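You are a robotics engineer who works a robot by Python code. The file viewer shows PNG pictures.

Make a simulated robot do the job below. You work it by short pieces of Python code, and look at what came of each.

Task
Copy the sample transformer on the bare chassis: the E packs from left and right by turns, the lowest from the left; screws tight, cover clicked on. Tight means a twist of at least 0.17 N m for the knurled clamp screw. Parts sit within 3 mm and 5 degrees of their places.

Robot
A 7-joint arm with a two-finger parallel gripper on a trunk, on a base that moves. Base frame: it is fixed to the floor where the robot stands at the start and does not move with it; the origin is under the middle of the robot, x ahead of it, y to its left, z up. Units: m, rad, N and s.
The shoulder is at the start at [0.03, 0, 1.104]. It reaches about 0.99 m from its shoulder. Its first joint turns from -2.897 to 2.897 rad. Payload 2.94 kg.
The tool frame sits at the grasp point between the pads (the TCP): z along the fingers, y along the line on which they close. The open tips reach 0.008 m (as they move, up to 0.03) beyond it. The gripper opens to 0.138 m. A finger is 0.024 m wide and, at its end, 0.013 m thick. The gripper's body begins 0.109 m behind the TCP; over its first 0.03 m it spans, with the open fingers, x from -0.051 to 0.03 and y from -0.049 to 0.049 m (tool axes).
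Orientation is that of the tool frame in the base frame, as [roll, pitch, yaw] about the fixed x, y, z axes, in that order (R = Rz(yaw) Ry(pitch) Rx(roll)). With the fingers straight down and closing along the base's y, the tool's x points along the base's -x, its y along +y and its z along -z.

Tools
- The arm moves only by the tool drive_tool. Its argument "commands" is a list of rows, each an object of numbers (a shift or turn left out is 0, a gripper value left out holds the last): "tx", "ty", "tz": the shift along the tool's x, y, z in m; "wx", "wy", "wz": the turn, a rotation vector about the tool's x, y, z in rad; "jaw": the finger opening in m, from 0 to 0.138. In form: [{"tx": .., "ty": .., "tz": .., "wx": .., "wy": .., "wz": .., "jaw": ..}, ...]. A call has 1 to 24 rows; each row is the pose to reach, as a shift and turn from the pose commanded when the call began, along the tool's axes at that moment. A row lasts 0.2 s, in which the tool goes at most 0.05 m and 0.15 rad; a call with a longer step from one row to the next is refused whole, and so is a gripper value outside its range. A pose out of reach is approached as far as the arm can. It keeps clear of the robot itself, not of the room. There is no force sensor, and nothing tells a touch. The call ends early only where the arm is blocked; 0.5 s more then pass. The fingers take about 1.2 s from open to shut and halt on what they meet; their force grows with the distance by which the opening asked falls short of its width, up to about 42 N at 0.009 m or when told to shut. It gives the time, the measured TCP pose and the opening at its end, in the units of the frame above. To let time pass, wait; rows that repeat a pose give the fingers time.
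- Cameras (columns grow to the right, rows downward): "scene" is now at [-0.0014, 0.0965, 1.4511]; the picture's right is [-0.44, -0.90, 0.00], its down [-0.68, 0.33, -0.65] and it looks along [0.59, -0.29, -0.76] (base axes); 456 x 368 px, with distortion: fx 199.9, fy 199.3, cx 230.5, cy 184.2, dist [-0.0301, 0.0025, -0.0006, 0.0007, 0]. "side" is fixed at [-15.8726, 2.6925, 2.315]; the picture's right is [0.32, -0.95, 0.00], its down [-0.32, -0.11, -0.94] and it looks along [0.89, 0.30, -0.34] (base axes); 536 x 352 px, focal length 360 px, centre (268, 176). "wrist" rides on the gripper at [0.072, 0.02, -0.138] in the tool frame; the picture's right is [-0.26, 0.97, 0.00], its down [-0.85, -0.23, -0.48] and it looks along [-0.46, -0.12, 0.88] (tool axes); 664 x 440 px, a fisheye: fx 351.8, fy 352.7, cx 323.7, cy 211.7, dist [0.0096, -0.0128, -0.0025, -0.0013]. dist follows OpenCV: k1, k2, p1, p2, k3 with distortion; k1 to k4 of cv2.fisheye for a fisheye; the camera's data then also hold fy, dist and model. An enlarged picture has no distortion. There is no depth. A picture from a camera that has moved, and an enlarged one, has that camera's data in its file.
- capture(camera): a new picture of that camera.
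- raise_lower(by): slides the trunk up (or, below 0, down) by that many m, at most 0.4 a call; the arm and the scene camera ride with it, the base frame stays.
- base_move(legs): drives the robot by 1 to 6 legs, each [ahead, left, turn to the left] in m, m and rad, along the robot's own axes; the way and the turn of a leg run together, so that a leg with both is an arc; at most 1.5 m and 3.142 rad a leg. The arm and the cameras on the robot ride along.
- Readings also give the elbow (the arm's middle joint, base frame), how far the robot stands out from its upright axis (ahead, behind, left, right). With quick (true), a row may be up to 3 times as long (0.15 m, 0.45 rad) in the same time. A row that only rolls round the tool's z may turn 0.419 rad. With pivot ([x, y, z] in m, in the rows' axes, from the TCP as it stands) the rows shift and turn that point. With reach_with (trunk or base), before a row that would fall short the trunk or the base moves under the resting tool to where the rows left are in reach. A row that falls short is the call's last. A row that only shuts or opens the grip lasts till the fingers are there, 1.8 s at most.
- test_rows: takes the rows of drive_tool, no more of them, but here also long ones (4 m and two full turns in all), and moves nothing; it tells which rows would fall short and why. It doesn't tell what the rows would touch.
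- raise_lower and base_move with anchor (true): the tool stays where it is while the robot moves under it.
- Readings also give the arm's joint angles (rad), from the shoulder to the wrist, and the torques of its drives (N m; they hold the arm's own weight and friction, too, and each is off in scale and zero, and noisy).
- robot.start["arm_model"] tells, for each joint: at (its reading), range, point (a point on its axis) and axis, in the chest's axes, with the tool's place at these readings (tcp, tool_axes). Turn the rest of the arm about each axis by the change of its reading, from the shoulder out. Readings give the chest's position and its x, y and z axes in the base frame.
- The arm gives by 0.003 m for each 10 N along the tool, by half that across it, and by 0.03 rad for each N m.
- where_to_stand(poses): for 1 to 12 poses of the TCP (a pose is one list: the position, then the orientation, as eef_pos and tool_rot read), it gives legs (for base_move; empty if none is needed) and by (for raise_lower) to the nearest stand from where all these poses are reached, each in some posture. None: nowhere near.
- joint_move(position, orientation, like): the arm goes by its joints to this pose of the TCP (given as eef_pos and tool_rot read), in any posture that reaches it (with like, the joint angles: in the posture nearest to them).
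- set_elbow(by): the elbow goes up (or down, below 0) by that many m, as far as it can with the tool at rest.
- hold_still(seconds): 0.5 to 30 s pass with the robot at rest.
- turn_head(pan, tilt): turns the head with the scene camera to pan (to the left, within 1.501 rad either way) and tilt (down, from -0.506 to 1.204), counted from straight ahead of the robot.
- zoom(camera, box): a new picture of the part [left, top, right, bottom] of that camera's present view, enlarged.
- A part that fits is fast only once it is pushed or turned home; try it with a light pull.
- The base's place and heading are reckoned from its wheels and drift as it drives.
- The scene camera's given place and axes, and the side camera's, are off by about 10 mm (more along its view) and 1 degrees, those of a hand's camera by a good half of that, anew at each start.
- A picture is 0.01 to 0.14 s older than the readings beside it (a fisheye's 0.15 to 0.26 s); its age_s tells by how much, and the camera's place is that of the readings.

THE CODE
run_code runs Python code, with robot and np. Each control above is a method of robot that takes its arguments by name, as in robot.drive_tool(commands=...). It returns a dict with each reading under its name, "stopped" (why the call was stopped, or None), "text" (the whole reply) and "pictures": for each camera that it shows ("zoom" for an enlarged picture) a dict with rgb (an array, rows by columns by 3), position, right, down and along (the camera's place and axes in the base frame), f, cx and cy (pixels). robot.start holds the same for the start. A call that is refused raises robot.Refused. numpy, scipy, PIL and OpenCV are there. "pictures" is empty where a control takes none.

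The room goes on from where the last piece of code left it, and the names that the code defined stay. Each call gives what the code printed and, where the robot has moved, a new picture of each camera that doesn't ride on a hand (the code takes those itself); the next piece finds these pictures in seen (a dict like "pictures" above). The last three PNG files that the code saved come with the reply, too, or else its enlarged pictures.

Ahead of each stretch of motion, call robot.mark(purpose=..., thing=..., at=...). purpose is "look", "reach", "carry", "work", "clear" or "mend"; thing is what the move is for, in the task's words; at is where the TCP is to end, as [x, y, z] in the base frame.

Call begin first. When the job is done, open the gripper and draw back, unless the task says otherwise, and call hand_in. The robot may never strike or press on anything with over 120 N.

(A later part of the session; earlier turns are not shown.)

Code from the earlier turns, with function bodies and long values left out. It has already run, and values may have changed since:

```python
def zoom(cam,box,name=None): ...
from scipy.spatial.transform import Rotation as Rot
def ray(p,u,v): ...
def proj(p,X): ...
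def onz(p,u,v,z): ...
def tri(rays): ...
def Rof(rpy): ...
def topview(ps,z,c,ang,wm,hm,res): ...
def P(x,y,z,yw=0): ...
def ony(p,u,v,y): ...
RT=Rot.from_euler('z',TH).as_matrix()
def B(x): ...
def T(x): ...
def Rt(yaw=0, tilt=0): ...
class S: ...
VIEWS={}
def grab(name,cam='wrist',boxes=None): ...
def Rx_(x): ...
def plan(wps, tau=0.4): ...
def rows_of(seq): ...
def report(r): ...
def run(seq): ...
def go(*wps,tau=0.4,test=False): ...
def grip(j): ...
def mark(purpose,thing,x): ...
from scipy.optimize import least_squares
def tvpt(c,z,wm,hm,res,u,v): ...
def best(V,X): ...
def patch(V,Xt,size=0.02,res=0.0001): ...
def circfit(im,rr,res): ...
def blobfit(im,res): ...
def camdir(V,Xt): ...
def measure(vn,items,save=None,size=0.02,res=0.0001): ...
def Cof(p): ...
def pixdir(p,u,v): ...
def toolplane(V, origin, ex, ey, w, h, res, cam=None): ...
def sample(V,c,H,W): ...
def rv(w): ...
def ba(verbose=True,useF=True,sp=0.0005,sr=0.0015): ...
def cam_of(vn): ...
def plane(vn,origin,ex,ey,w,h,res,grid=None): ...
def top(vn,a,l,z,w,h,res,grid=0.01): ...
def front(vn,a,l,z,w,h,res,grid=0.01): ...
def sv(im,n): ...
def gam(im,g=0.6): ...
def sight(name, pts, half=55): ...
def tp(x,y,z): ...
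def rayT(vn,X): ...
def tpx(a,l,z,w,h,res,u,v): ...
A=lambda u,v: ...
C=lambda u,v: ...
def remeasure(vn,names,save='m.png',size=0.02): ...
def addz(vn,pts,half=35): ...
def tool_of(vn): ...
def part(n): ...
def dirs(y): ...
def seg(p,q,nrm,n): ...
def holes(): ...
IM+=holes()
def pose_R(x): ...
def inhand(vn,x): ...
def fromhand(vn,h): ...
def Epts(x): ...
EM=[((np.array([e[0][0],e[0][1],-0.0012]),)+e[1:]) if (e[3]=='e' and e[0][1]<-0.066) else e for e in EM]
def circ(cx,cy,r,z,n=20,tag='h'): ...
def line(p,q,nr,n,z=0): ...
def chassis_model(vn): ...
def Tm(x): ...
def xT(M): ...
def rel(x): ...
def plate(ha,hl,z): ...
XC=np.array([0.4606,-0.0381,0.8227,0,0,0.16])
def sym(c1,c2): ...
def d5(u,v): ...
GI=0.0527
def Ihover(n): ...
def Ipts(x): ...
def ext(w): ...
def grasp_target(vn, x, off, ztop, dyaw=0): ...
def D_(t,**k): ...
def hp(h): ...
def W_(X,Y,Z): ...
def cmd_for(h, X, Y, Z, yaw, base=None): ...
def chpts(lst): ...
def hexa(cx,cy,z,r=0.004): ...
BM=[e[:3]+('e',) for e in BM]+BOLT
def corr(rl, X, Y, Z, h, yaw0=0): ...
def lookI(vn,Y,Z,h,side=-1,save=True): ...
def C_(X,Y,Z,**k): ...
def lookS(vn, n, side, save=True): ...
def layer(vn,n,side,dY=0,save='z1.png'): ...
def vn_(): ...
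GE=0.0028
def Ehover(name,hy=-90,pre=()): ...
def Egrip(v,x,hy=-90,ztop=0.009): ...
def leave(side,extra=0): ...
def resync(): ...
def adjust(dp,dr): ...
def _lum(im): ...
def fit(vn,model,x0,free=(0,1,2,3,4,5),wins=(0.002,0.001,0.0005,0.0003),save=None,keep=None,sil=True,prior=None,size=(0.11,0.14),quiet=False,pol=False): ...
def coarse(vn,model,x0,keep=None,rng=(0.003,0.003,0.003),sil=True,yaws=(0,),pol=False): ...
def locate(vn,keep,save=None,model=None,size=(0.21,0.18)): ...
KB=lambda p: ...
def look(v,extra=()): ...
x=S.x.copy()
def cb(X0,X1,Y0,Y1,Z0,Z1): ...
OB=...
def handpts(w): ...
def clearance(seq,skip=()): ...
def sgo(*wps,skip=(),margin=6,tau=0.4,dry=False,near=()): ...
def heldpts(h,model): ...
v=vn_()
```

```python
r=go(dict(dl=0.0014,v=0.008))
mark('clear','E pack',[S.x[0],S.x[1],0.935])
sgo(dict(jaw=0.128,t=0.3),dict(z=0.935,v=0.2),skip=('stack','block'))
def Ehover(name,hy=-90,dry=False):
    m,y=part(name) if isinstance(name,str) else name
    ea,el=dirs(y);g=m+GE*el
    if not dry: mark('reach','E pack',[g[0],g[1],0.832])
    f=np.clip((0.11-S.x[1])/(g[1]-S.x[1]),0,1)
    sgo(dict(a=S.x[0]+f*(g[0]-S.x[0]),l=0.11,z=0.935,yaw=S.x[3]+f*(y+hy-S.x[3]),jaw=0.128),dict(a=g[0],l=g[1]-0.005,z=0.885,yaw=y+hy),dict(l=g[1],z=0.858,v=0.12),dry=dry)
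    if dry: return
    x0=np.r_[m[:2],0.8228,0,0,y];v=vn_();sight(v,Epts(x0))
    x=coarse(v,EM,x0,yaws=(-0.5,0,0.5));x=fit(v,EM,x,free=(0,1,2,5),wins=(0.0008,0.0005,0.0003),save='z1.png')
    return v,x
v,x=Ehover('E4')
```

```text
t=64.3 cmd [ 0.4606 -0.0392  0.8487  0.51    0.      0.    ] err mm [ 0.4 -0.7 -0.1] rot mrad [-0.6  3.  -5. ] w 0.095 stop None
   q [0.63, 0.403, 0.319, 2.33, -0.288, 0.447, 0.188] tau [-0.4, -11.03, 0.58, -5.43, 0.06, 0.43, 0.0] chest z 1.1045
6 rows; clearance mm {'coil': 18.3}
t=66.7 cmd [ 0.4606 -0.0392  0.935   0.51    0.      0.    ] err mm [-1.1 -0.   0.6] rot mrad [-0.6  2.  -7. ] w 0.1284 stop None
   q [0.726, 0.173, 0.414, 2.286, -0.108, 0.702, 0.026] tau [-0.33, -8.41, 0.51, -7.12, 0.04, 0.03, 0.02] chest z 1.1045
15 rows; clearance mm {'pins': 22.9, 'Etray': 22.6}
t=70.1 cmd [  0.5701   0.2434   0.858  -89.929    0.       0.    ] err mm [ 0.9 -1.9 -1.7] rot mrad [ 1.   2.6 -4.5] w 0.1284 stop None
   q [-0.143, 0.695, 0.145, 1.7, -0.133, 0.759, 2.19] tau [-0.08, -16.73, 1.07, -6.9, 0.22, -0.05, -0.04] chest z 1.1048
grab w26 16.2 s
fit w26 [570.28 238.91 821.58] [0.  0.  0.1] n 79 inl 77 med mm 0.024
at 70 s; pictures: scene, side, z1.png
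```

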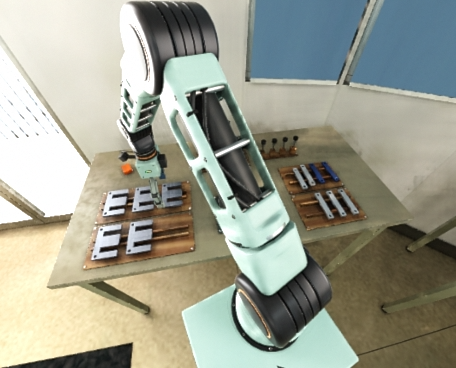

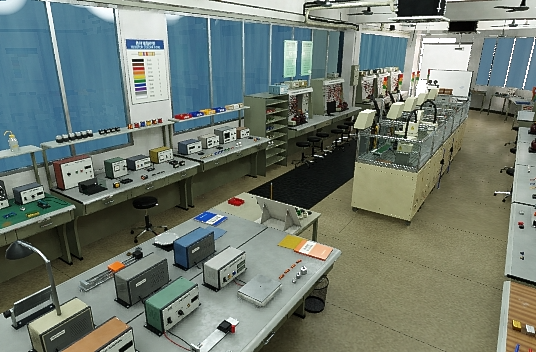

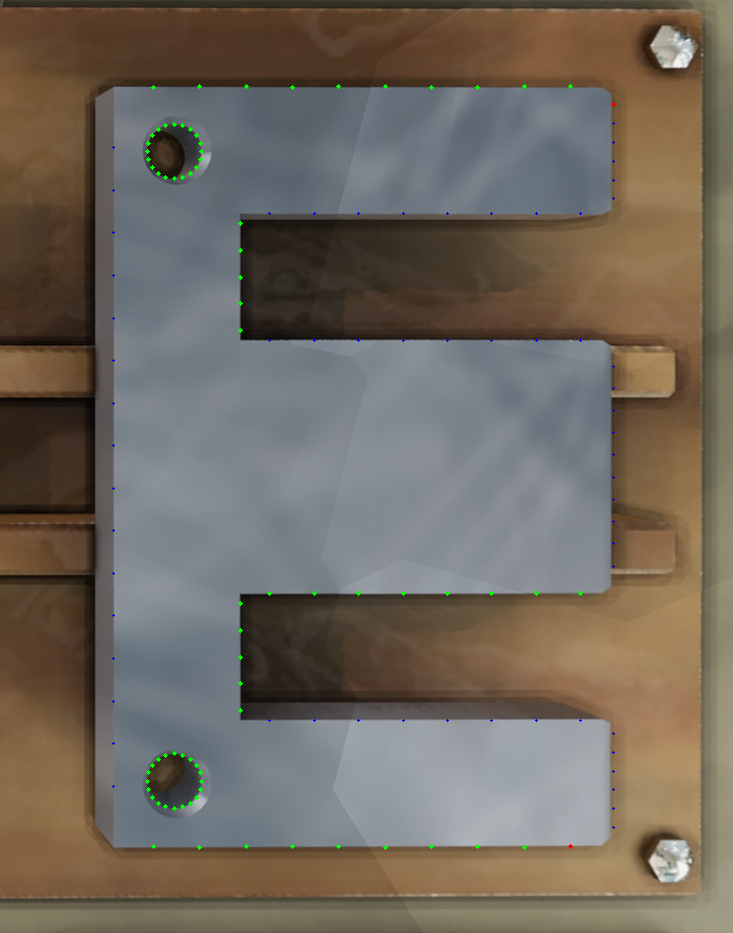

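```python
LT=0.00803
def Ecarry(h,n,side,hy=None):
    hy=-90*side if hy is None else hy
    S.held=heldpts(h,EM);Z=LT*n+0.0035
    t=cmd_for(h,-0.0002,side*0.1215,Z,0.16+hy);y0=S.x[3]
    mark('carry','E pack',cmd_for(h,0,side*0.0615,LT*n,0.16+hy))
    if side>0:
        sgo(dict(dz=0.022,v=0.1),D_(t,l=t[1]+0.025,z=max(t[2]+0.006,0.862),v=0.2),D_(t,v=0.08),skip=('Etray',),near=('block','stack','fence'))
    else:
        sgo(dict(dz=0.022,v=0.1),dict(a=S.x[0]*0.6+0.4*t[0],l=max(0.16,S.x[1]*0.55),z=0.915,yaw=y0+(t[3]-y0)*0.17),skip=('Etray',))
        sgo(dict(a=t[0]+0.01,l=0.07,z=0.94,yaw=y0+(t[3]-y0)*0.35),dict(a=t[0],l=t[1]-0.0,z=0.935,yaw=y0+(t[3]-y0)*0.85),D_(t,l=t[1]-0.008,z=0.895),D_(t,v=0.1),near=('block','stack','fence'))
    return Emeasure(h,n,side)
def Emeasure(h,n,side,inside=False):
    v=vn_();xe=fromhand0(h)
    sight(v,Epts(xe)+chpts([(sx*0.073,side*0.088,-0.017,30) for sx in(-1,1)]+[(-0.075,0,-0.019,50),(-0.05,side*0.04,LT*(n-1),45),(0.05,side*0.04,LT*(n-1),45),(0,side*0.03,LT*n+0.01,60)]))
    x=fit(v,EM,fromhand(v,h),keep=(lambda p:p[1]>-0.03) if inside else None,prior=[.002]*3+[1,1,1]);h=inhand(v,x);hp(h)
    locate(v,lambda p:KB(p) and (p[1]*side>0 or p[0]<-0.05),'z2.png')
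    return v,h,rel(fromhand(v,h))
def fromhand0(h):
    Rw=RT.T@Rx_(S.x);return np.r_[S.x[:3]+Rw@h[1],Rot.from_matrix(Rw@h[0]).as_euler('xyz',degrees=True)]
h=Egrip(v,x)
v,h,rl=Ecarry(h,2,-1)
sv(VIEWS[v]['full']['rgb'],'w.png')
```

```text
target [  0.5694   0.2436   0.8323 -89.6389   0.       0.    ] shift mm [ -0.7   0.2 -25.7] 0.29
t=71.2 cmd [  0.5694   0.2436   0.8323 -89.6389   0.       0.    ] err mm [ 0.3 -0.5 -0.4] rot mrad [1.  3.6 0.4] w 0.1284 stop None
   q [-0.154, 0.742, 0.134, 1.7, -0.138, 0.712, 2.189] tau [-0.6, -17.2, 1.1, -6.53, 0.06, -0.15, -0.04] chest z 1.1048
t=72.6 cmd [  0.5694   0.2436   0.8323 -89.6389   0.       0.    ] err mm [ 0.3 -0.6 -0.1] rot mrad [1.  3.6 0.4] w 0.1139 stop None
   q [-0.154, 0.742, 0.134, 1.7, -0.138, 0.712, 2.189] tau [-0.32, -17.38, 0.65, -6.42, 0.17, -0.23, -0.09] chest z 1.1048
grab w27 14.3 s
fit w27 [569.66 238.37 823.72] [ 0.08 -0.02  0.19] n 106 inl 106 med mm 0.004
in hand mm [-4.61 -0.03  8.48] [-179.98    0.23   90.19]
7 rows; clearance mm {'table': 15.5}
t=74.5 cmd [  0.5259   0.16     0.915  -59.0731   0.       0.    ] err mm [-1.  -0.4 -0.8] rot mrad [-1.5  4.5 -1. ] w 0.1139 stop None
   q [0.122, 0.438, 0.314, 1.972, -0.187, 0.764, 1.595] tau [0.02, -14.27, 1.6, -8.15, 0.19, 0.01, -0.02] chest z 1.1049
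23 rows; clearance mm {'coil': 24.3, 'pins': 18.5, 'fence': 7.5, 'block': 11.3, 'stack': 8.2}
t=79.3 cmd [ 0.4607 -0.1642  0.8507 90.16    0.      0.    ] err mm [ 0.2  0.1 -0.6] rot mrad [-8.   3.6 -5.5] w 0.1139 stop None
   q [1.066, 0.473, 0.447, 2.234, -0.429, 0.515, -1.587] tau [-0.54, -13.66, 1.52, -5.78, 0.11, -0.01, -0.01] chest z 1.1035
grab w28 26.6 s
fit w28 [ 460.95 -159.51  841.51] [  0.49  -0.45 179.67] n 96 inl 93 med mm 0.040
in hand mm [-4.65 -0.05  8.56] [-179.97    0.24   90.17]
fit w28 [459.64 -38.15 819.61] [0.03 0.01 0.21] n 50 inl 47 med mm 0.023
tool - cmd mm [1.04 0.19 2.53] mrad [-8.6  3.4 -6.3]
in chassis mm [   0.87 -121.35   21.97] deg [  0.52  -0.44 179.46]
at 79 s; pictures: scene, side, z1.png, z2.png, w.png
```

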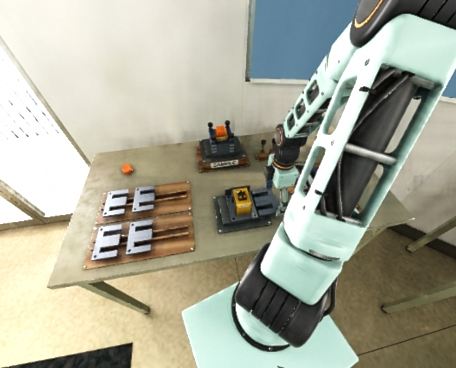

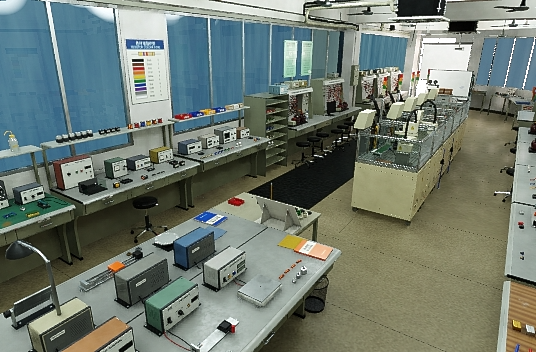

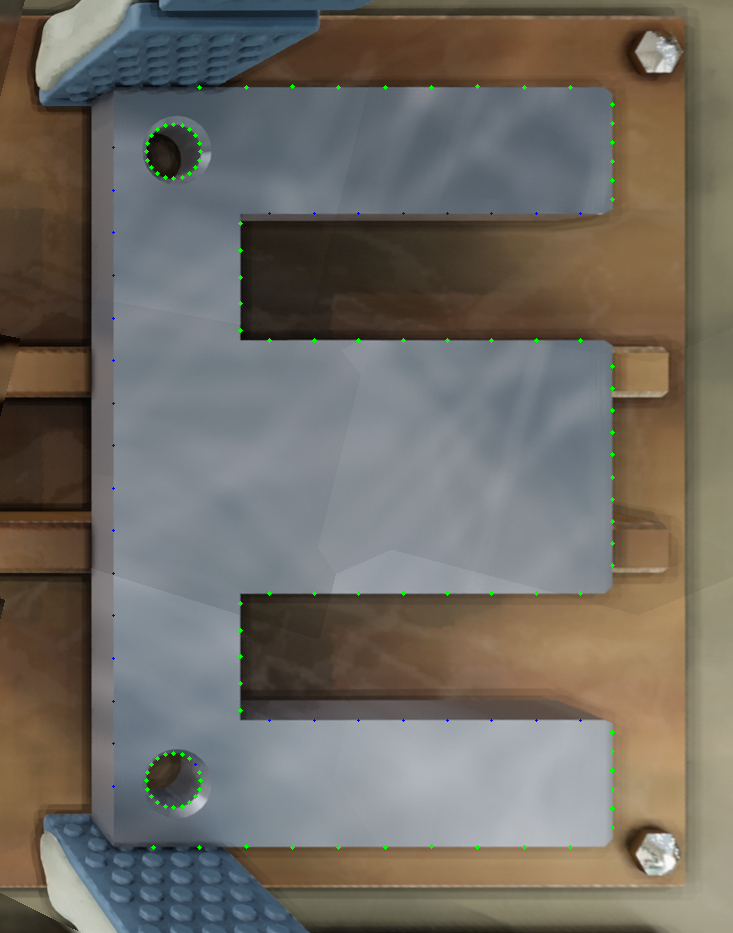

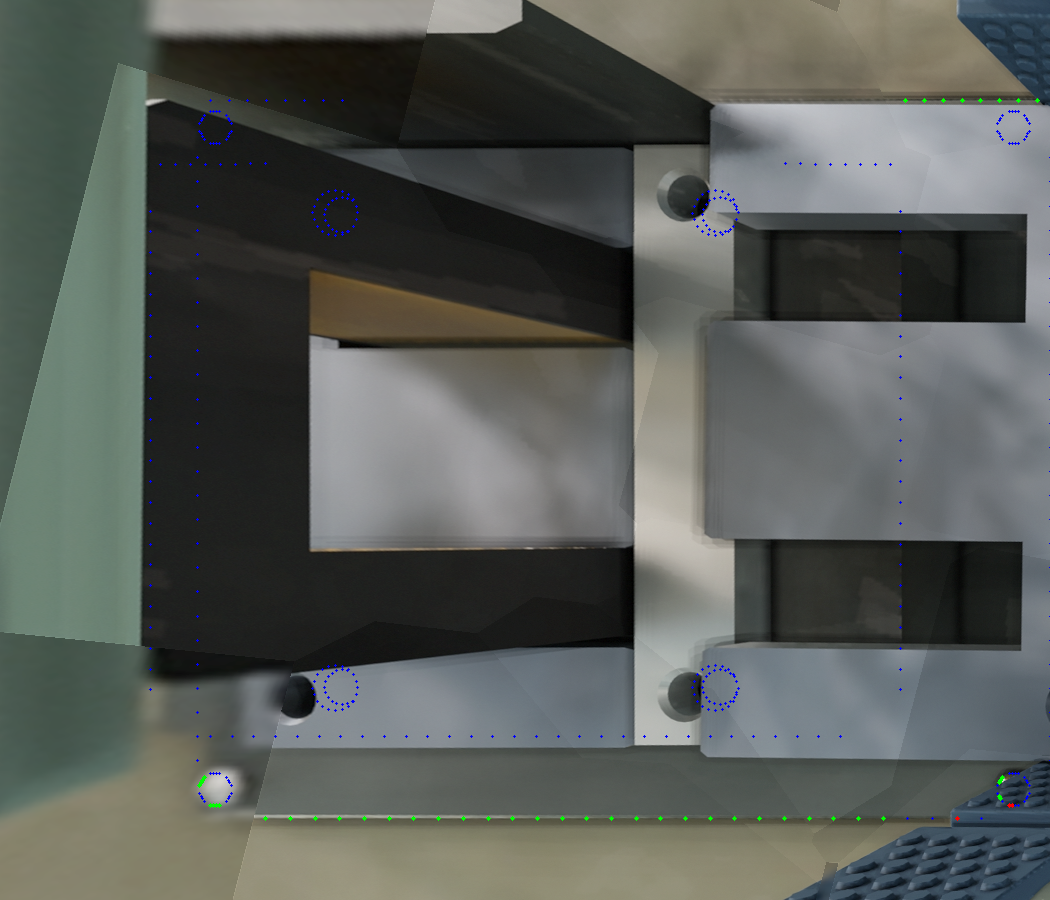

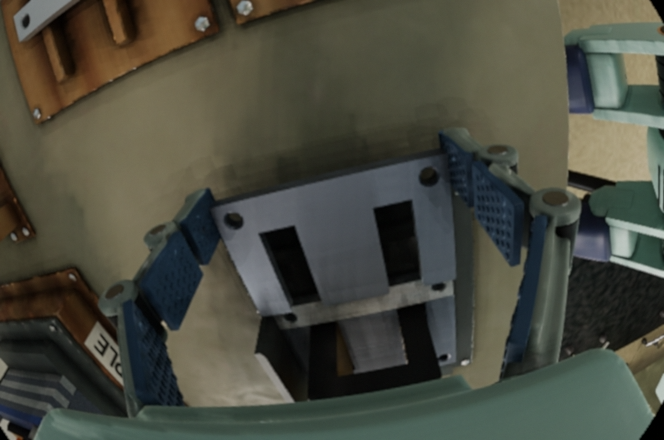

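```python
def to_state(Rw,p,guess):
    q=least_squares(lambda q:Rot.from_matrix((RT.T@Rx_(np.r_[0,0,0,q])).T@Rw).as_rotvec(),guess[3:]).x;return np.r_[p,q]
def corr6(rl,des):
    D=Tm(XC)@Tm(np.array(des,float))@np.linalg.inv(Tm(rl))@np.linalg.inv(Tm(XC))
    return to_state(D[:3,:3]@RT.T@Rx_(S.x),D[:3,:3]@S.x[:3]+D[:3,3],S.x)
def D6(t,**k): return dict(dict(a=t[0],l=t[1],z=t[2],yaw=t[3],tilt=t[4],roll=t[5]),**k)
def lowerI(v,n,side):
    xi=np.r_[W_(0.0003,side*0.038,LT*(n-1)),0,0,0.16];M=[e[:3]+('h',) for e in IM]+circ(-0.0475,0,0.0051,0,20)+circ(0.0475,0,0.0051,0,20)
    kp=lambda p:p[1]*side<0.003 or 0.02<abs(p[0])<0.037
    x=coarse(v,M,xi,kp,rng=(0.002,0.002,0.002));x=fit(v,M,x,free=(0,1,2,5),wins=(0.0006,0.0004,0.0003),keep=kp,save='z3.png',size=(0.06,0.14));print('lower I',end=' ');return rel(x)
lowerI(v,2,-1)
def Einsert(rl,h,n,side,X=0.0,up=0.0018):
    yw=0 if side>0 else 180;Y=0.0615
    t1=corr6(rl,[X,side*0.112,LT*n+up,0,0,yw]);t2=corr6(rl,[X,side*Y,LT*n+up,0,0,yw]);t3=corr6(rl,[X,side*Y,LT*n+0.0002,0,0,yw])
    print(t1,t3)
    go(D6(t1,v=0.04),D6(t2,v=0.06),D6(t3,v=0.02))
    return Emeasure(h,n,side,inside=True)
```

```text
fit w28 [460.92 -77.96 831.16] [0.   0.   0.24] n 91 inl 91 med mm 0.008
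lower I in chassis mm [  0.21 -39.86   8.46] deg [0.   0.   0.08]
at 79 s; pictures: z3.png
```

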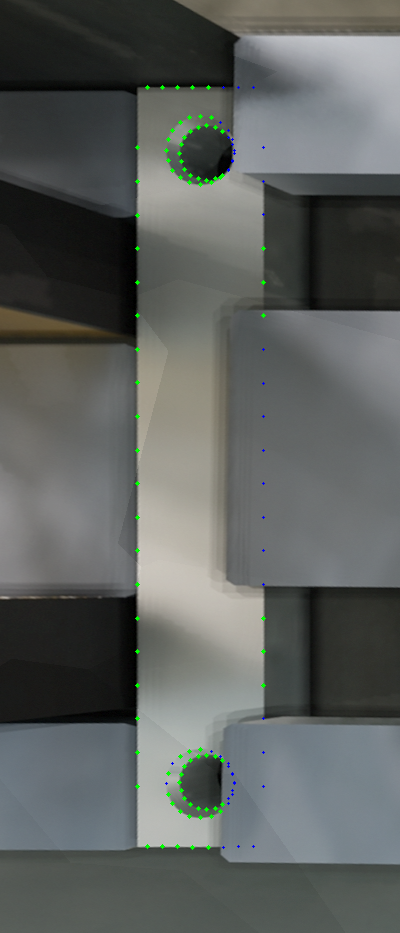

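```python
addz(v,[tuple(W_(-0.073,0.088,-0.017))+(25,),tuple(W_(-0.0475,0.038,0.008))+(30,),tuple(W_(-0.06,0.065,0))+(30,)])
locate(v,lambda p:KB(p) and (p[1]<0 or p[0]<-0.05));rl=rel(fromhand(v,h));lowerI(v,2,-1)
sv(gam(top(v,XC[0]-0.03,XC[1]-0.07,XC[2],0.06,0.04,0.0001,0.005),0.45),'z1.png')
sv(gam(top(v,XC[0]-0.055,XC[1]+0.055,XC[2],0.09,0.06,0.0001,0.005),0.6),'z2.png')
print(W_(-0.03,-0.075,0),W_(-0.057,0.075,0))
```

```text
fit w28 [459.58 -38.   819.5 ] [0.02 0.   0.28] n 56 inl 51 med mm 0.045
tool - cmd mm [0.95 0.03 2.6 ] mrad [-8.3  3.6 -7.5]
in chassis mm [   0.78 -121.5    22.05] deg [  0.51  -0.44 179.39]
fit w28 [460.92 -78.1  831.25] [0.   0.   0.16] n 91 inl 91 med mm 0.002
lower I in chassis mm [  0.21 -40.     8.55] deg [ 0.  0. -0.]
[ 0.4308 -0.1132  0.8227] [0.4034 0.0367 0.8227]
at 79 s; pictures: z3.png, z1.png, z2.png
```

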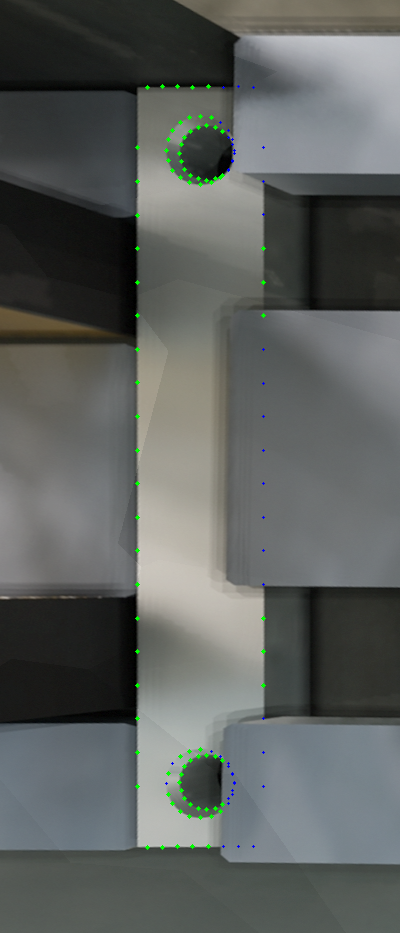

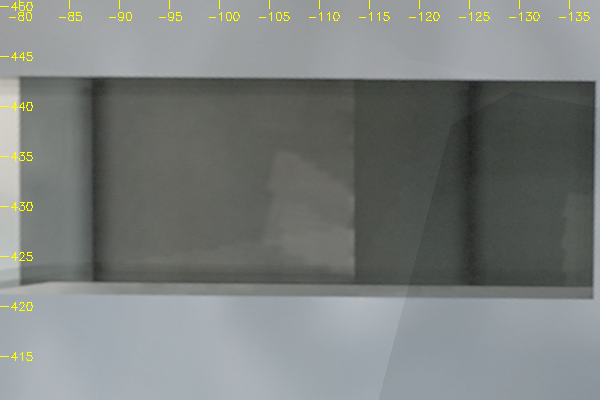

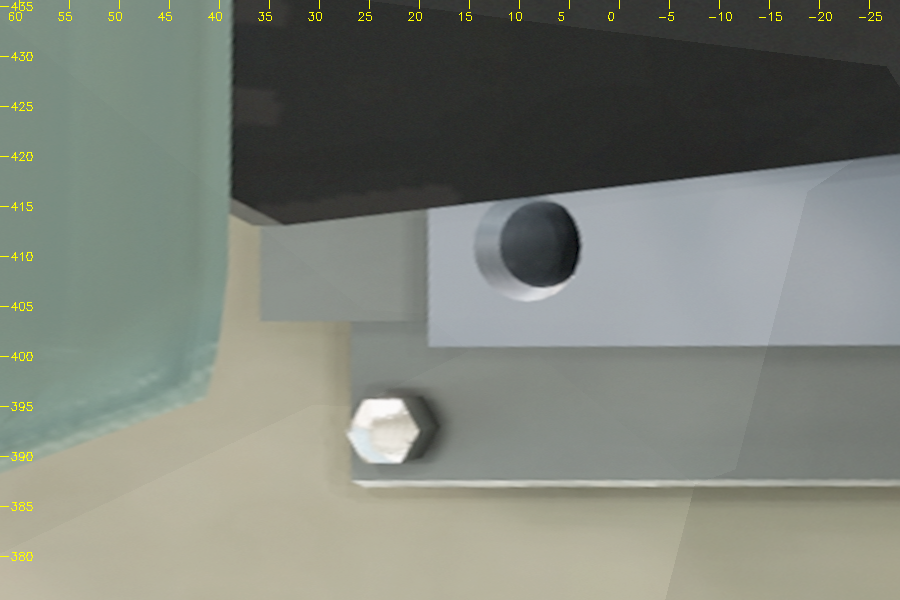

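```python
def chassis_model(vn):
    R,o=cam_of(vn);M=[]
    for e in BM:
        if e[0][2]==0 and abs(e[0][1])>0.0749 and abs(e[2][1])==1 and (o-XC[:3]-e[0])@e[2]>0.02: M+=[e[:3]+('h',)]*2
        else: M.append(e)
    return M
locate(v,lambda p:KB(p) and (p[1]<0 or p[0]<-0.05));rl=rel(fromhand(v,h))
v,h,rl=Einsert(rl,h,2,-1)
sv(VIEWS[v]['full']['rgb'],'w.png')
```

```text
fit w28 [459.69 -38.24 819.48] [0.06 0.12 0.32] n 75 inl 74 med mm 0.029
tool - cmd mm [0.69 0.29 2.71] mrad [-9.   1.5 -8.2]
in chassis mm [   0.54 -121.25   22.15] deg [  0.55  -0.33 179.35]
[ 0.4602 -0.155   0.8464 90.8057  0.5416  0.334 ] [ 0.46   -0.1045  0.8448 90.8057  0.5416  0.334 ]
t=81.2 cmd [ 0.46   -0.1045  0.8448 90.8057  0.5416  0.334 ] err mm [1.1 0.5 1.8] rot mrad [-1.5  2.2 -3.7] w 0.1139 stop None
   q [0.949, 0.449, 0.464, 2.299, -0.415, 0.473, -1.464] tau [-0.14, -9.4, 2.01, -3.25, 0.44, -0.51, -0.17] chest z 1.1038
grab w29 28.3 s
fit w29 [461.2  -99.32 838.14] [  -0.45   -0.03 -179.6 ] n 65 inl 65 med mm 0.003
in hand mm [-4.65 -0.04  8.5 ] [-179.99    0.23   90.19]
fit w29 [461.41 -37.   822.19] [0.01 0.09 0.2 ] n 103 inl 96 med mm 0.017
tool - cmd mm [ 0.24 -0.6   2.32] mrad [-1.6  0.7 -4.5]
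in chassis mm [ -0.46 -62.32  15.95] deg [  -0.44    0.06 -179.8 ]
at 81 s; pictures: scene, side, z2.png, w.png
```

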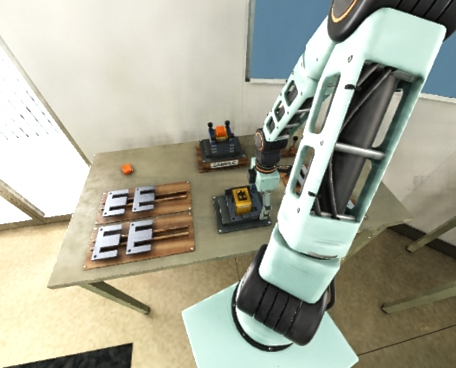

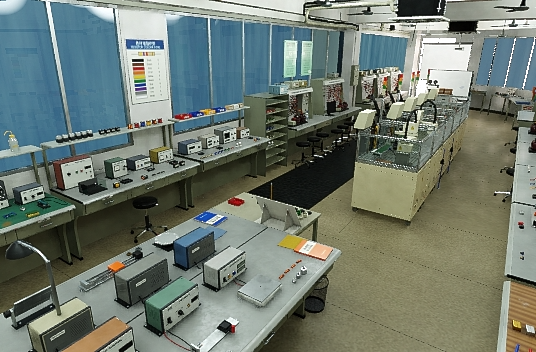

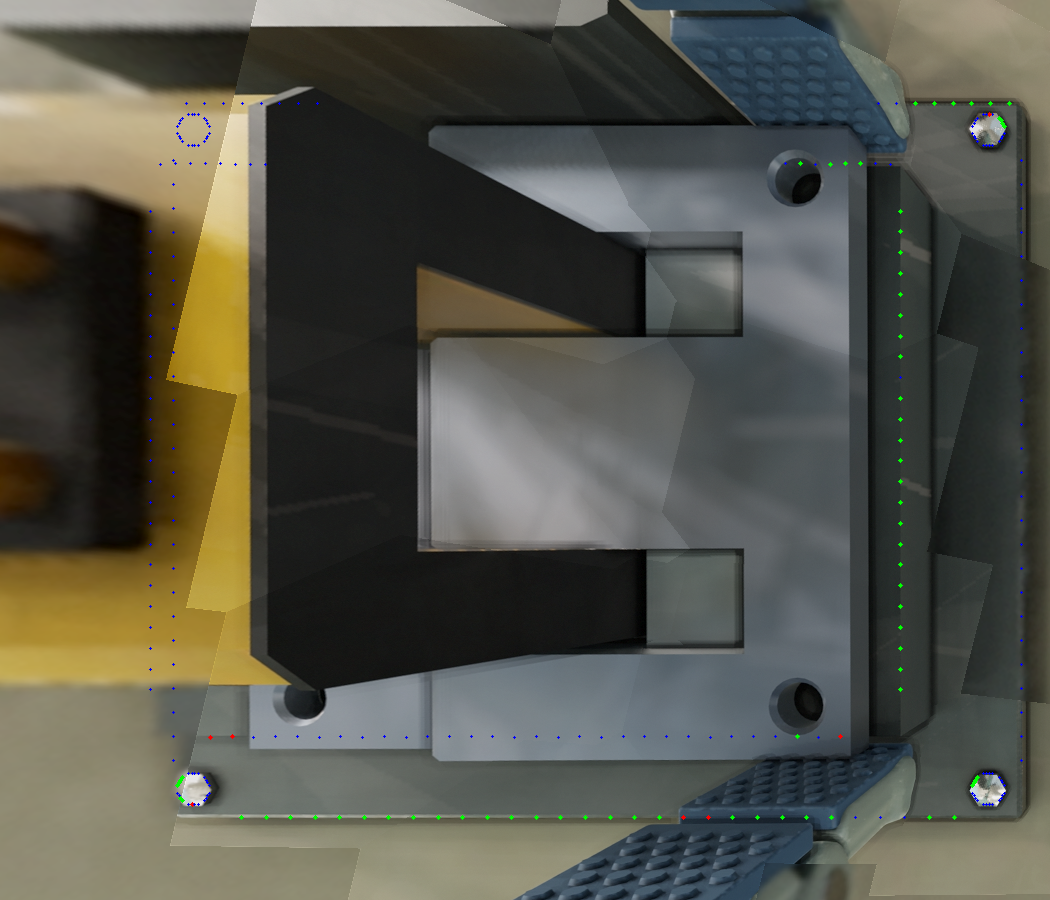

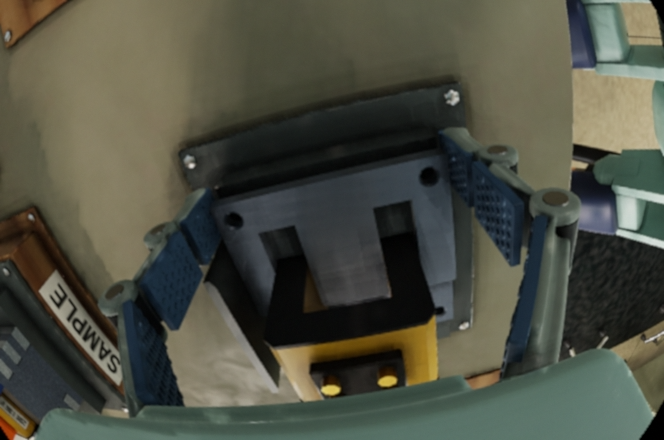

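```python
def Erelease(n,side):
    S.held=None;OB['stack']=cb(-0.057,0.057,-0.0475-0.025*(side<0),0.0475+0.025*(side>0),0,LT*n)
    z=0.935 if side>0 else max(0.895,S.x[2]+0.03)
    mark('clear','E pack',[S.x[0],S.x[1],z])
    sgo(dict(jaw=0.126,dz=0.001,t=0.3),dict(z=z,dl=side*0.004,tilt=0,roll=0,v=0.2),skip=('stack','block'),near=('fence',))
def Ifetch(name,side,thing='I pack',ztop=0.0228):
    g,y,xi=Ihover(name);mark('reach',thing,[g[0],g[1],0.845])
    w=[]
    if S.x[1]>-0.09:
        f=(-0.13-S.x[1])/(g[1]-S.x[1]);w=[dict(a=S.x[0]+f*(g[0]-S.x[0]),l=-0.13,z=0.95,yaw=S.x[3]+f*(y-S.x[3]),jaw=0.028)]
    sgo(*w,dict(a=g[0],l=g[1],z=0.90,yaw=y,jaw=0.028),dict(z=0.868,v=0.12))
    v=vn_();sight(v,Ipts(xi));x=coarse(v,IM,xi,yaws=(-0.4,0,0.4));x=fit(v,IM,x,free=(0,1,2,5),wins=(0.0008,0.0005,0.0003),save='z1.png',size=(0.06,0.14))
    assert abs(x[2]-0.8225)<0.004
    t=grasp_target(v,x,(-GI,0),ztop)
    go(D_(t,z=t[2]+0.012,v=0.08),D_(t,v=0.06));r=grip(0.0)
    v=vn_();sight(v,Ipts(x));x=coarse(v,IM,x,yaws=(-0.4,0,0.4));x=fit(v,IM,x,free=(0,1,2,5),wins=(0.0008,0.0005,0.0003),save='z1.png',size=(0.06,0.14))
    h=inhand(v,x);hp(h);return h
def Imeasure(h,n,iside,save='z2.png'):
    v=vn_();xi=fromhand0(h)
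    sight(v,Ipts(xi)+chpts([(-0.073,-0.088,-0.017,30),(-0.073,0.088,-0.017,30),(0.073,iside*0.088,-0.017,30),(0.0,iside*0.085,-0.01,55),(-0.05,iside*0.085,-0.01,45),(-0.05,-iside*0.085,-0.01,45)]))
    x=fit(v,IM,fromhand(v,h),prior=[.001]*3+[.2,1,1],save='z1.png',size=(0.06,0.14));h=inhand(v,x);hp(h)
    locate(v,lambda p:KB(p) and (p[1]*iside>0 or p[0]<-0.05),save)
    return v,h,rel(fromhand(v,h))
def Icarry(h,n,iside,thing='I pack'):
    S.held=heldpts(h,IM);t=cmd_for(h,-0.004,iside*0.045,LT*n+0.005,0.16)
    mark('carry',thing,cmd_for(h,0,iside*0.038,LT*n,0.16))
    if iside<0: sgo(dict(dz=0.02,v=0.1),D_(t,l=t[1]-0.045,z=max(t[2]+0.012,0.87),v=0.2),D_(t,v=0.1),skip=('Itray',),near=('fence','stack','coil','block'))
    else: sgo(dict(dz=0.02,v=0.1),D_(t,a=t[0]-0.004,l=-0.12,z=0.945),D_(t,a=t[0]-0.004,l=t[1]+0.012,z=0.945),D_(t,l=t[1]+0.01,z=t[2]+0.012,v=0.16),D_(t,v=0.06),skip=('Itray',),near=('fence','stack','coil','block'))
    return Imeasure(h,n,iside)
def nostack(n,side): OB['stack']=cb(-0.057,0.057,-0.0475,0.0475,0,LT*(n-1));OB['E']=cb(-0.057,0.057,0.0-0.072*(side<0)-0.005*(side>0),0.072*(side>0)+0.005*(side<0),0,LT*n)
Erelease(2,-1);nostack(2,-1)
h=Ifetch('I2',-1)
v,h,rl=Icarry(h,2,1)
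```

```text
5 rows; clearance mm {'fence': 4.1}
t=82.8 cmd [ 0.46   -0.1085  0.895  90.8057  0.      0.    ] err mm [ 0.7 -0.8 -0.4] rot mrad [ 1.  -2.6 -4.7] w 0.126 stop None
   q [1.04, 0.325, 0.555, 2.281, -0.297, 0.602, -1.576] tau [-0.94, -9.21, 1.11, -6.13, 0.12, 0.04, -0.02] chest z 1.1036
15 rows; clearance mm {'fence': 13.6, 'Itray': 16.1}
t=86.3 cmd [ 0.3589 -0.3432  0.868   0.1565  0.      0.    ] err mm [-2.2 -0.9  0.8] rot mrad [ 0.6  0.  -1.8] w 0.0285 stop None
   q [1.299, 0.449, 0.103, 2.114, -0.086, 0.585, -0.869] tau [-0.51, -13.14, 0.39, -5.77, 0.08, -0.05, -0.05] chest z 1.1039
grab w30 12.7 s
fit w30 [ 409.96 -343.41  822.85] [0.   0.   0.24] n 68 inl 68 med mm 0.005
target [ 0.3595 -0.3428  0.8448  0.3461  0.      0.    ] shift mm [  0.6   0.5 -23.2] 0.19
t=87.3 cmd [ 0.3595 -0.3428  0.8448  0.3461  0.      0.    ] err mm [-1.1  0.2  1. ] rot mrad [ 0.6  0.  -5.1] w 0.0285 stop None
   q [1.286, 0.501, 0.093, 2.122, -0.094, 0.524, -0.859] tau [-0.99, -12.88, 0.11, -5.82, 0.14, -0.05, -0.01] chest z 1.1039
t=88.5 cmd [ 0.3595 -0.3428  0.8448  0.3461  0.      0.    ] err mm [-1.1  0.1  0.8] rot mrad [-1.6 -0.  -5.1] w 0.0192 stop None
   q [1.288, 0.501, 0.093, 2.122, -0.094, 0.522, -0.859] tau [-0.48, -12.87, 0.53, -4.86, 0.23, 0.03, -0.06] chest z 1.1038
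grab w31 8.8 s
fit w31 [ 411.22 -342.97  822.83] [ 0.   0.  -0.3] n 66 inl 65 med mm 0.009
in hand mm [-52.81  -0.3   22.77] [-179.91   -0.   -179.65]
15 rows; clearance mm {'coil': 5.8, 'pins': 12.6, 'fence': 4.6, 'block': 13.0, 'stack': 5.0, 'table': 15.6, 'E': 17.7}
t=91.8 cmd [0.4037 0.007  0.8665 0.16   0.     0.    ] err mm [ 0.7  0.2 -0.2] rot mrad [ 0.6  7.  -4.9] w 0.0192 stop None
   q [0.613, 0.26, 0.449, 2.501, -0.272, 0.424, 0.339] tau [-0.9, -9.24, 0.17, -4.8, 0.07, 0.02, -0.01] chest z 1.1036
grab w32 20.2 s
fit w32 [456.86   6.87 843.55] [ 0.06  0.6  -0.46] n 65 inl 65 med mm 0.009
in hand mm [-52.64  -0.26  22.38] [-179.97   -0.19 -179.66]
fit w32 [461.65 -40.67 821.  ] [ 0.01  0.62 -0.02] n 50 inl 45 med mm 0.017
tool - cmd mm [-0.98  2.58  0.84] mrad [ 0.5 -3.8 -1.7]
in chassis mm [-5.05 47.55 22.49] deg [ 0.06 -0.02 -0.43]
at 92 s; pictures: scene, side, z1.png, z2.png
```

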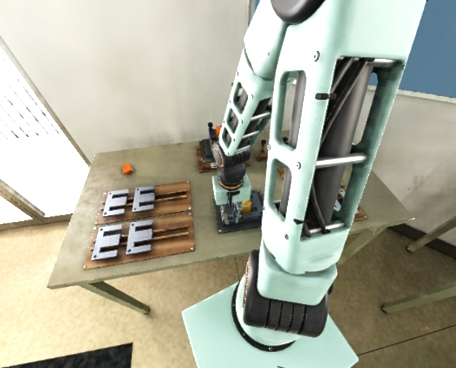

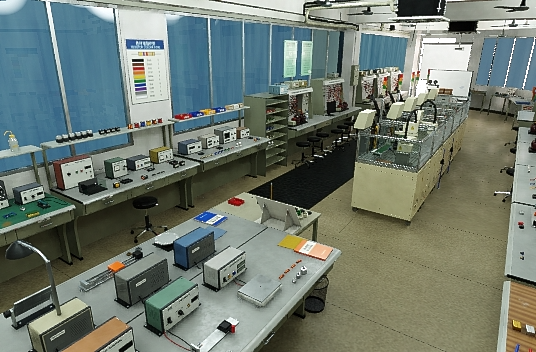

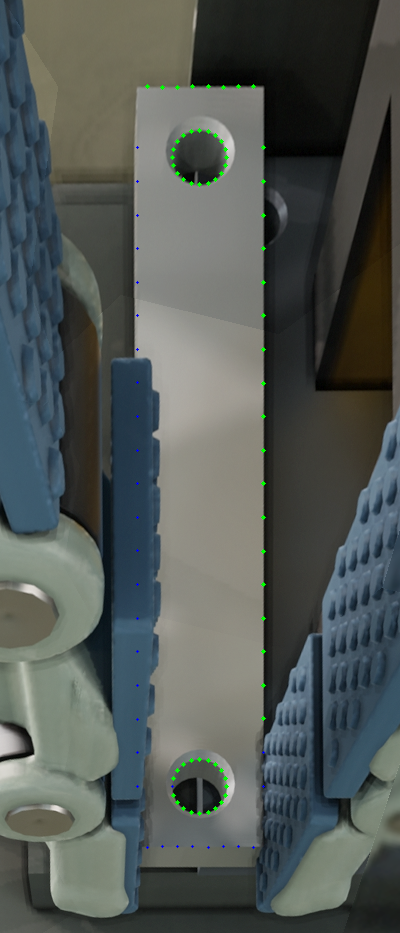

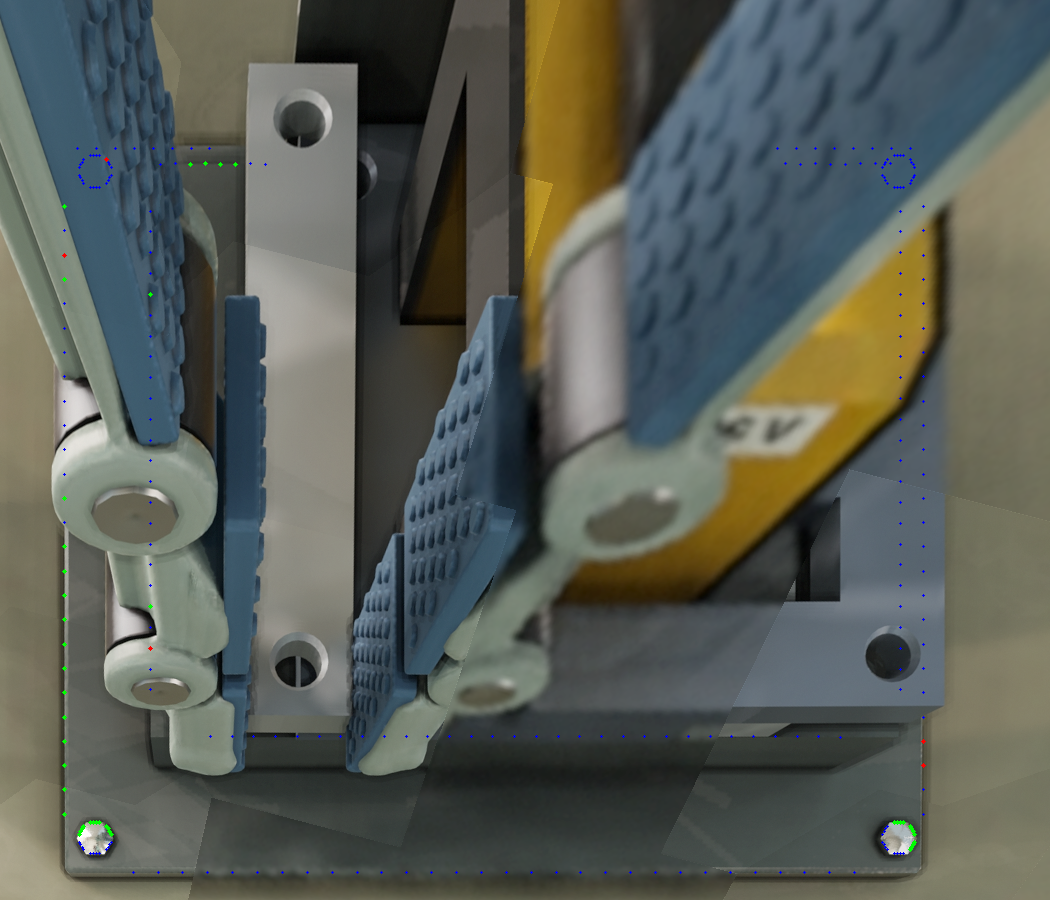

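```python
def locate(vn,keep,save=None,model=None,size=(0.21,0.18),tp=0.012):
    V=VIEWS[vn];V.pop('fix',None);M=model or chassis_model(vn)
    x=XC.copy();x[:3]+=0.5*T(V['p']-V['pc']);x[4]=0.1
    x=coarse(vn,M,x,keep,rng=(0.003,0.0036,0.004),yaws=(-0.2,0,0.2),pol=True);x=fit(vn,M,x,wins=(0.0008,0.0005,0.0003),keep=keep,prior=[.001]*3+[tp,tp,.2],save=save,size=size,pol=True)
    D=Tm(XC)@np.linalg.inv(Tm(x));R,o=cam_of(vn)
    V['fix']=(RT@D[:3,:3]@R,B(D[:3,:3]@o+D[:3,3]))
    Rw,pw=tool_of(vn);print('tool - cmd mm',np.round((pw-T(V['pc']))*1000,2),'mrad',np.round(Rot.from_matrix(Rw@(RT.T@V['Rc']).T).as_rotvec()*1000,1))
sv(gam(top(v,XC[0]+0.06,XC[1]+0.055,XC[2],0.04,0.03,0.00006,0.005),0.5),'z1.png')
locate(v,lambda p:KB(p) and (p[1]>0 and p[0]<0.05 or p[0]<-0.05));rl=rel(fromhand(v,h))
sv(gam(top(v,XC[0]+0.06,XC[1]+0.055,XC[2],0.04,0.03,0.00006,0.005),0.5),'z2.png')
print(W_(0.0573,0.06,0))
```

```text
fit w32 [461.5  -40.71 821.62] [-0.    0.1  -0.03] n 41 inl 39 med mm 0.041
tool - cmd mm [-0.42  2.6   0.75] mrad [ 0.6  5.2 -1.5]
in chassis mm [-4.7  47.58 21.92] deg [ 0.07  0.5  -0.42]
[0.5177 0.0221 0.8227]
at 92 s; pictures: z1.png, z2.png
```

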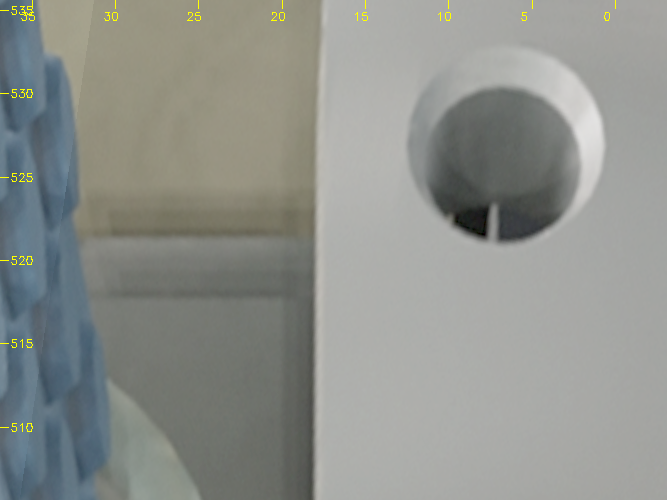

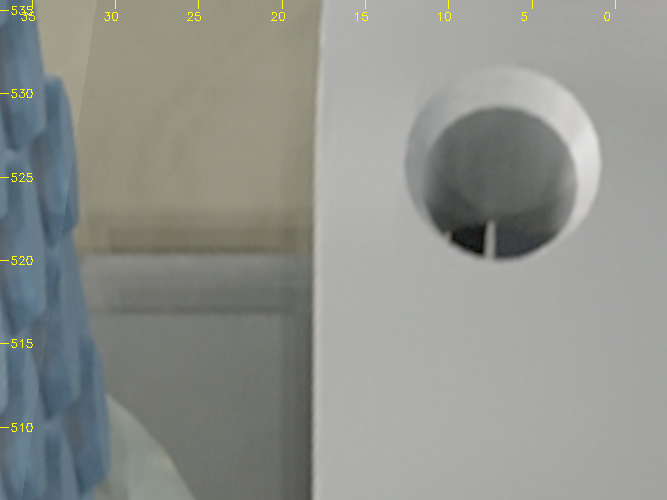

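```python
def Iplace(rl,h,n,iside,X=0.0003,dY=0.0003):
    t=corr(rl,X,iside*(0.038+dY),LT*n+0.0007,h)
    go(D_(t,a=t[0]-0.0008,z=t[2]+0.0015,v=0.03),D_(t,v=0.012))
    return Imeasure(h,n,iside)
rl[2]=0.0222
v,h,rl=Iplace(rl,h,2,1)
```

```text
t=93.1 cmd [ 0.4087 -0.0026  0.8611  0.5841  0.      0.    ] err mm [-0.7  0.1  1.7] rot mrad [ 0.6 -1.  -0.3] w 0.0192 stop None
   q [0.627, 0.279, 0.429, 2.496, -0.297, 0.405, 0.318] tau [-0.79, -7.15, 0.27, -4.6, 0.0, -0.1, 0.02] chest z 1.1037
grab w33 20.7 s
fit w33 [460.4   -2.18 840.97] [0.09 0.4  0.22] n 64 inl 61 med mm 0.004
in hand mm [-52.35  -0.16  21.88] [-179.95   -0.45 -179.65]
fit w33 [460.53 -38.77 824.13] [-0.    0.1   0.18] n 61 inl 57 med mm 0.018
tool - cmd mm [-0.66  0.75  0.19] mrad [ 0.6 -2.8 -0.6]
in chassis mm [-0.05 36.59 16.85] deg [0.09 0.3  0.05]
at 93 s; pictures: scene, side, z1.png, z2.png
```

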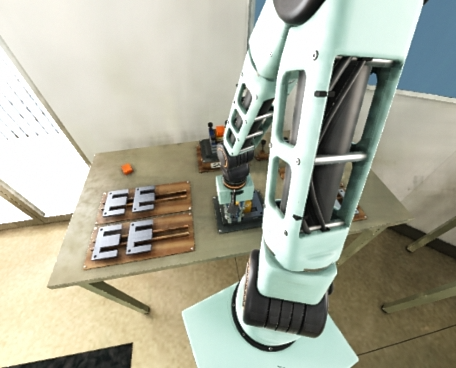

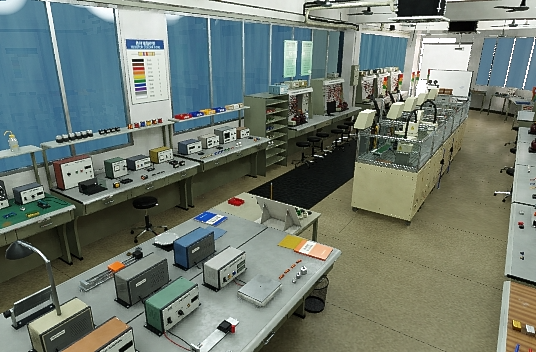

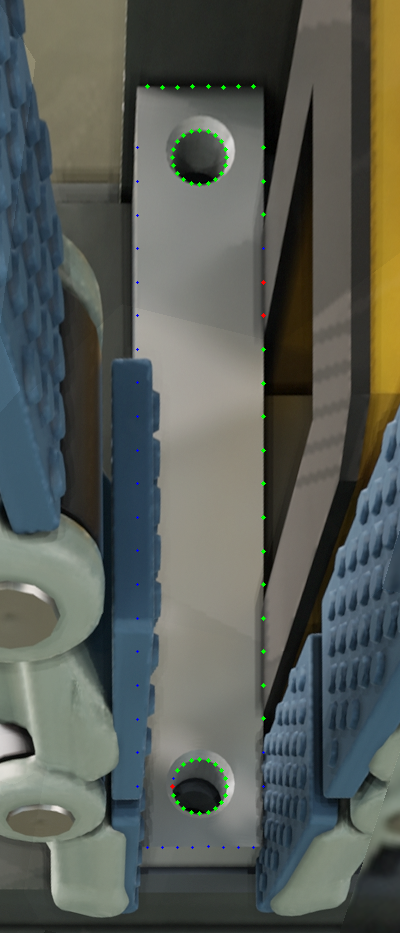

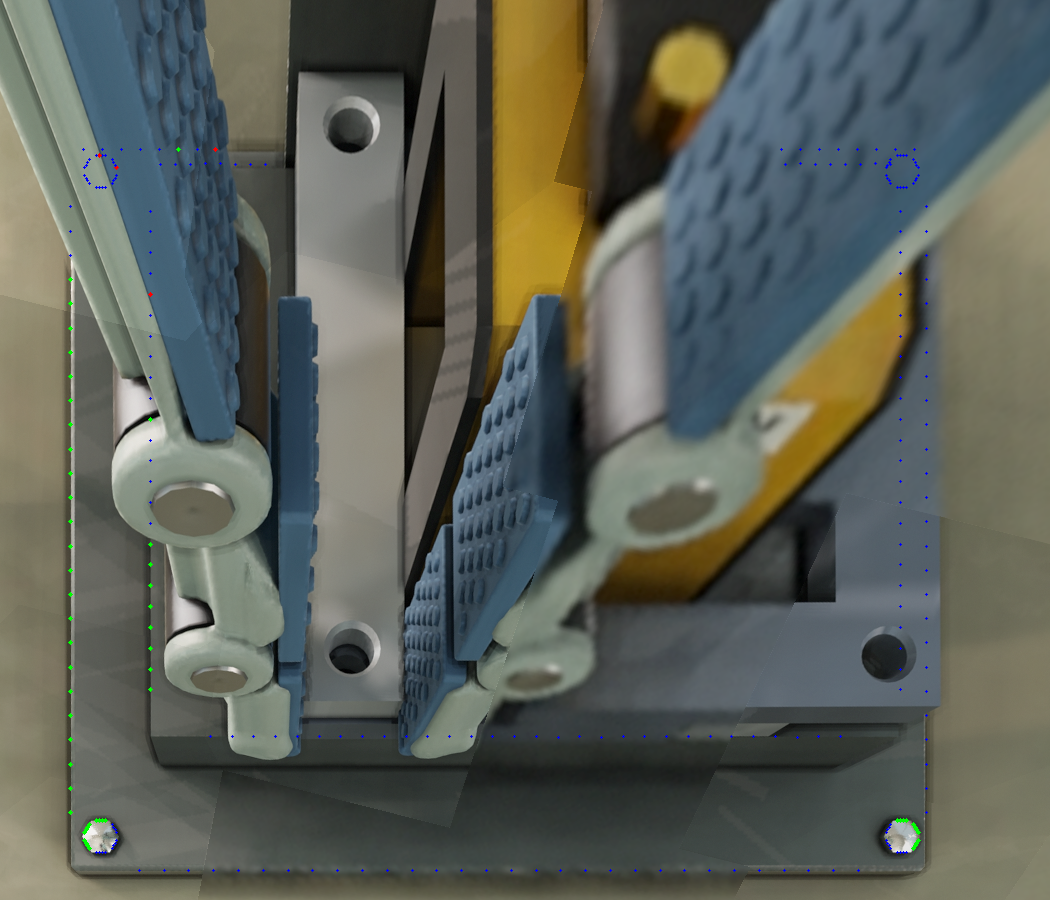

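```python
def Epush(n,side,short=0.003):
    S.held=None;Z=LT*(n-1)
    mark('clear','I pack',[S.x[0]-0.003,S.x[1],S.x[2]+0.016])
    go(dict(jaw=0.028,dz=0.0003,t=0.3),dict(dz=0.016,da=-0.004,v=0.08))
    mark('work','E pack',W_(0,-side*0.0214,Z+0.009))
    zt=Z+0.008+(0.003 if n==1 else 0.001)
    sgo(C_(-0.058,side*0.009,Z+0.045,yaw=0.3,tilt=0,roll=0,jaw=0.138,t=0.9),C_(-0.01,side*0.009,Z+0.023,v=0.12),C_(0,side*0.009,zt,v=0.06),C_(0,-side*(0.0214-short),zt,v=0.04),skip=('E',),near=('coil','stack','block'))
    return Lcheck(n,side,short)
def Lcheck(n,side,dY=0):
    v=vn_();Z=LT*n
    look(v,[(-0.05,0.038,Z,55),(-0.05,-0.038,Z,55),(-0.05,0,Z,45),(0.0,0.048,Z,45),(0.0,-0.048,Z,45),(0.04,0.048,Z,40),(0.04,-0.048,Z,40)]);locate(v,KB,tp=0.03)
    return layer(v,n,side,dY*side)
re,ri=Epush(2,-1)
```

```text
t=94.7 cmd [ 0.4047 -0.0026  0.8774  0.5841  0.      0.    ] err mm [-0.4 -1.3 -0.2] rot mrad [ 0.6 -1.  -0.3] w 0.0283 stop None
   q [0.668, 0.22, 0.469, 2.503, -0.23, 0.45, 0.257] tau [-0.18, -7.91, 1.03, -5.26, 0.27, 0.07, -0.06] chest z 1.1036
14 rows; clearance mm {'coil': 4.6, 'pins': 19.5, 'block': 9.0, 'stack': 3.2}
t=98.1 cmd [ 0.4605 -0.0197  0.8397  0.3     0.      0.    ] err mm [-0.8 -0.7  0.2] rot mrad [-3.6  3.  -0.3] w 0.1381 stop None
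   q [0.572, 0.431, 0.323, 2.334, -0.344, 0.422, 0.3] tau [0.01, -10.4, 1.59, -4.8, 0.31, -0.08, -0.07] chest z 1.1036
grab w34 27.3 s
fit w34 [460.14 -38.79 823.65] [0.2  0.09 0.08] n 126 inl 115 med mm 0.019
tool - cmd mm [-0.37  0.07 -0.84] mrad [-7.1  1.4  1.2]
fit w34 [460.43 -79.05 838.8 ] [  0.     0.   180.41] n 50 inl 50 med mm 0.036
E in chassis mm [ -0.29 -40.95  16.1 ] deg [   0.      0.   -179.75]
fit w34 [461.14  -1.49 838.8 ] [0.   0.   0.29] n 62 inl 61 med mm 0.040
I in chassis mm [ 0.64 36.61 16.1 ] deg [0.   0.   0.13]
at 98 s; pictures: scene, side, z1.png
```

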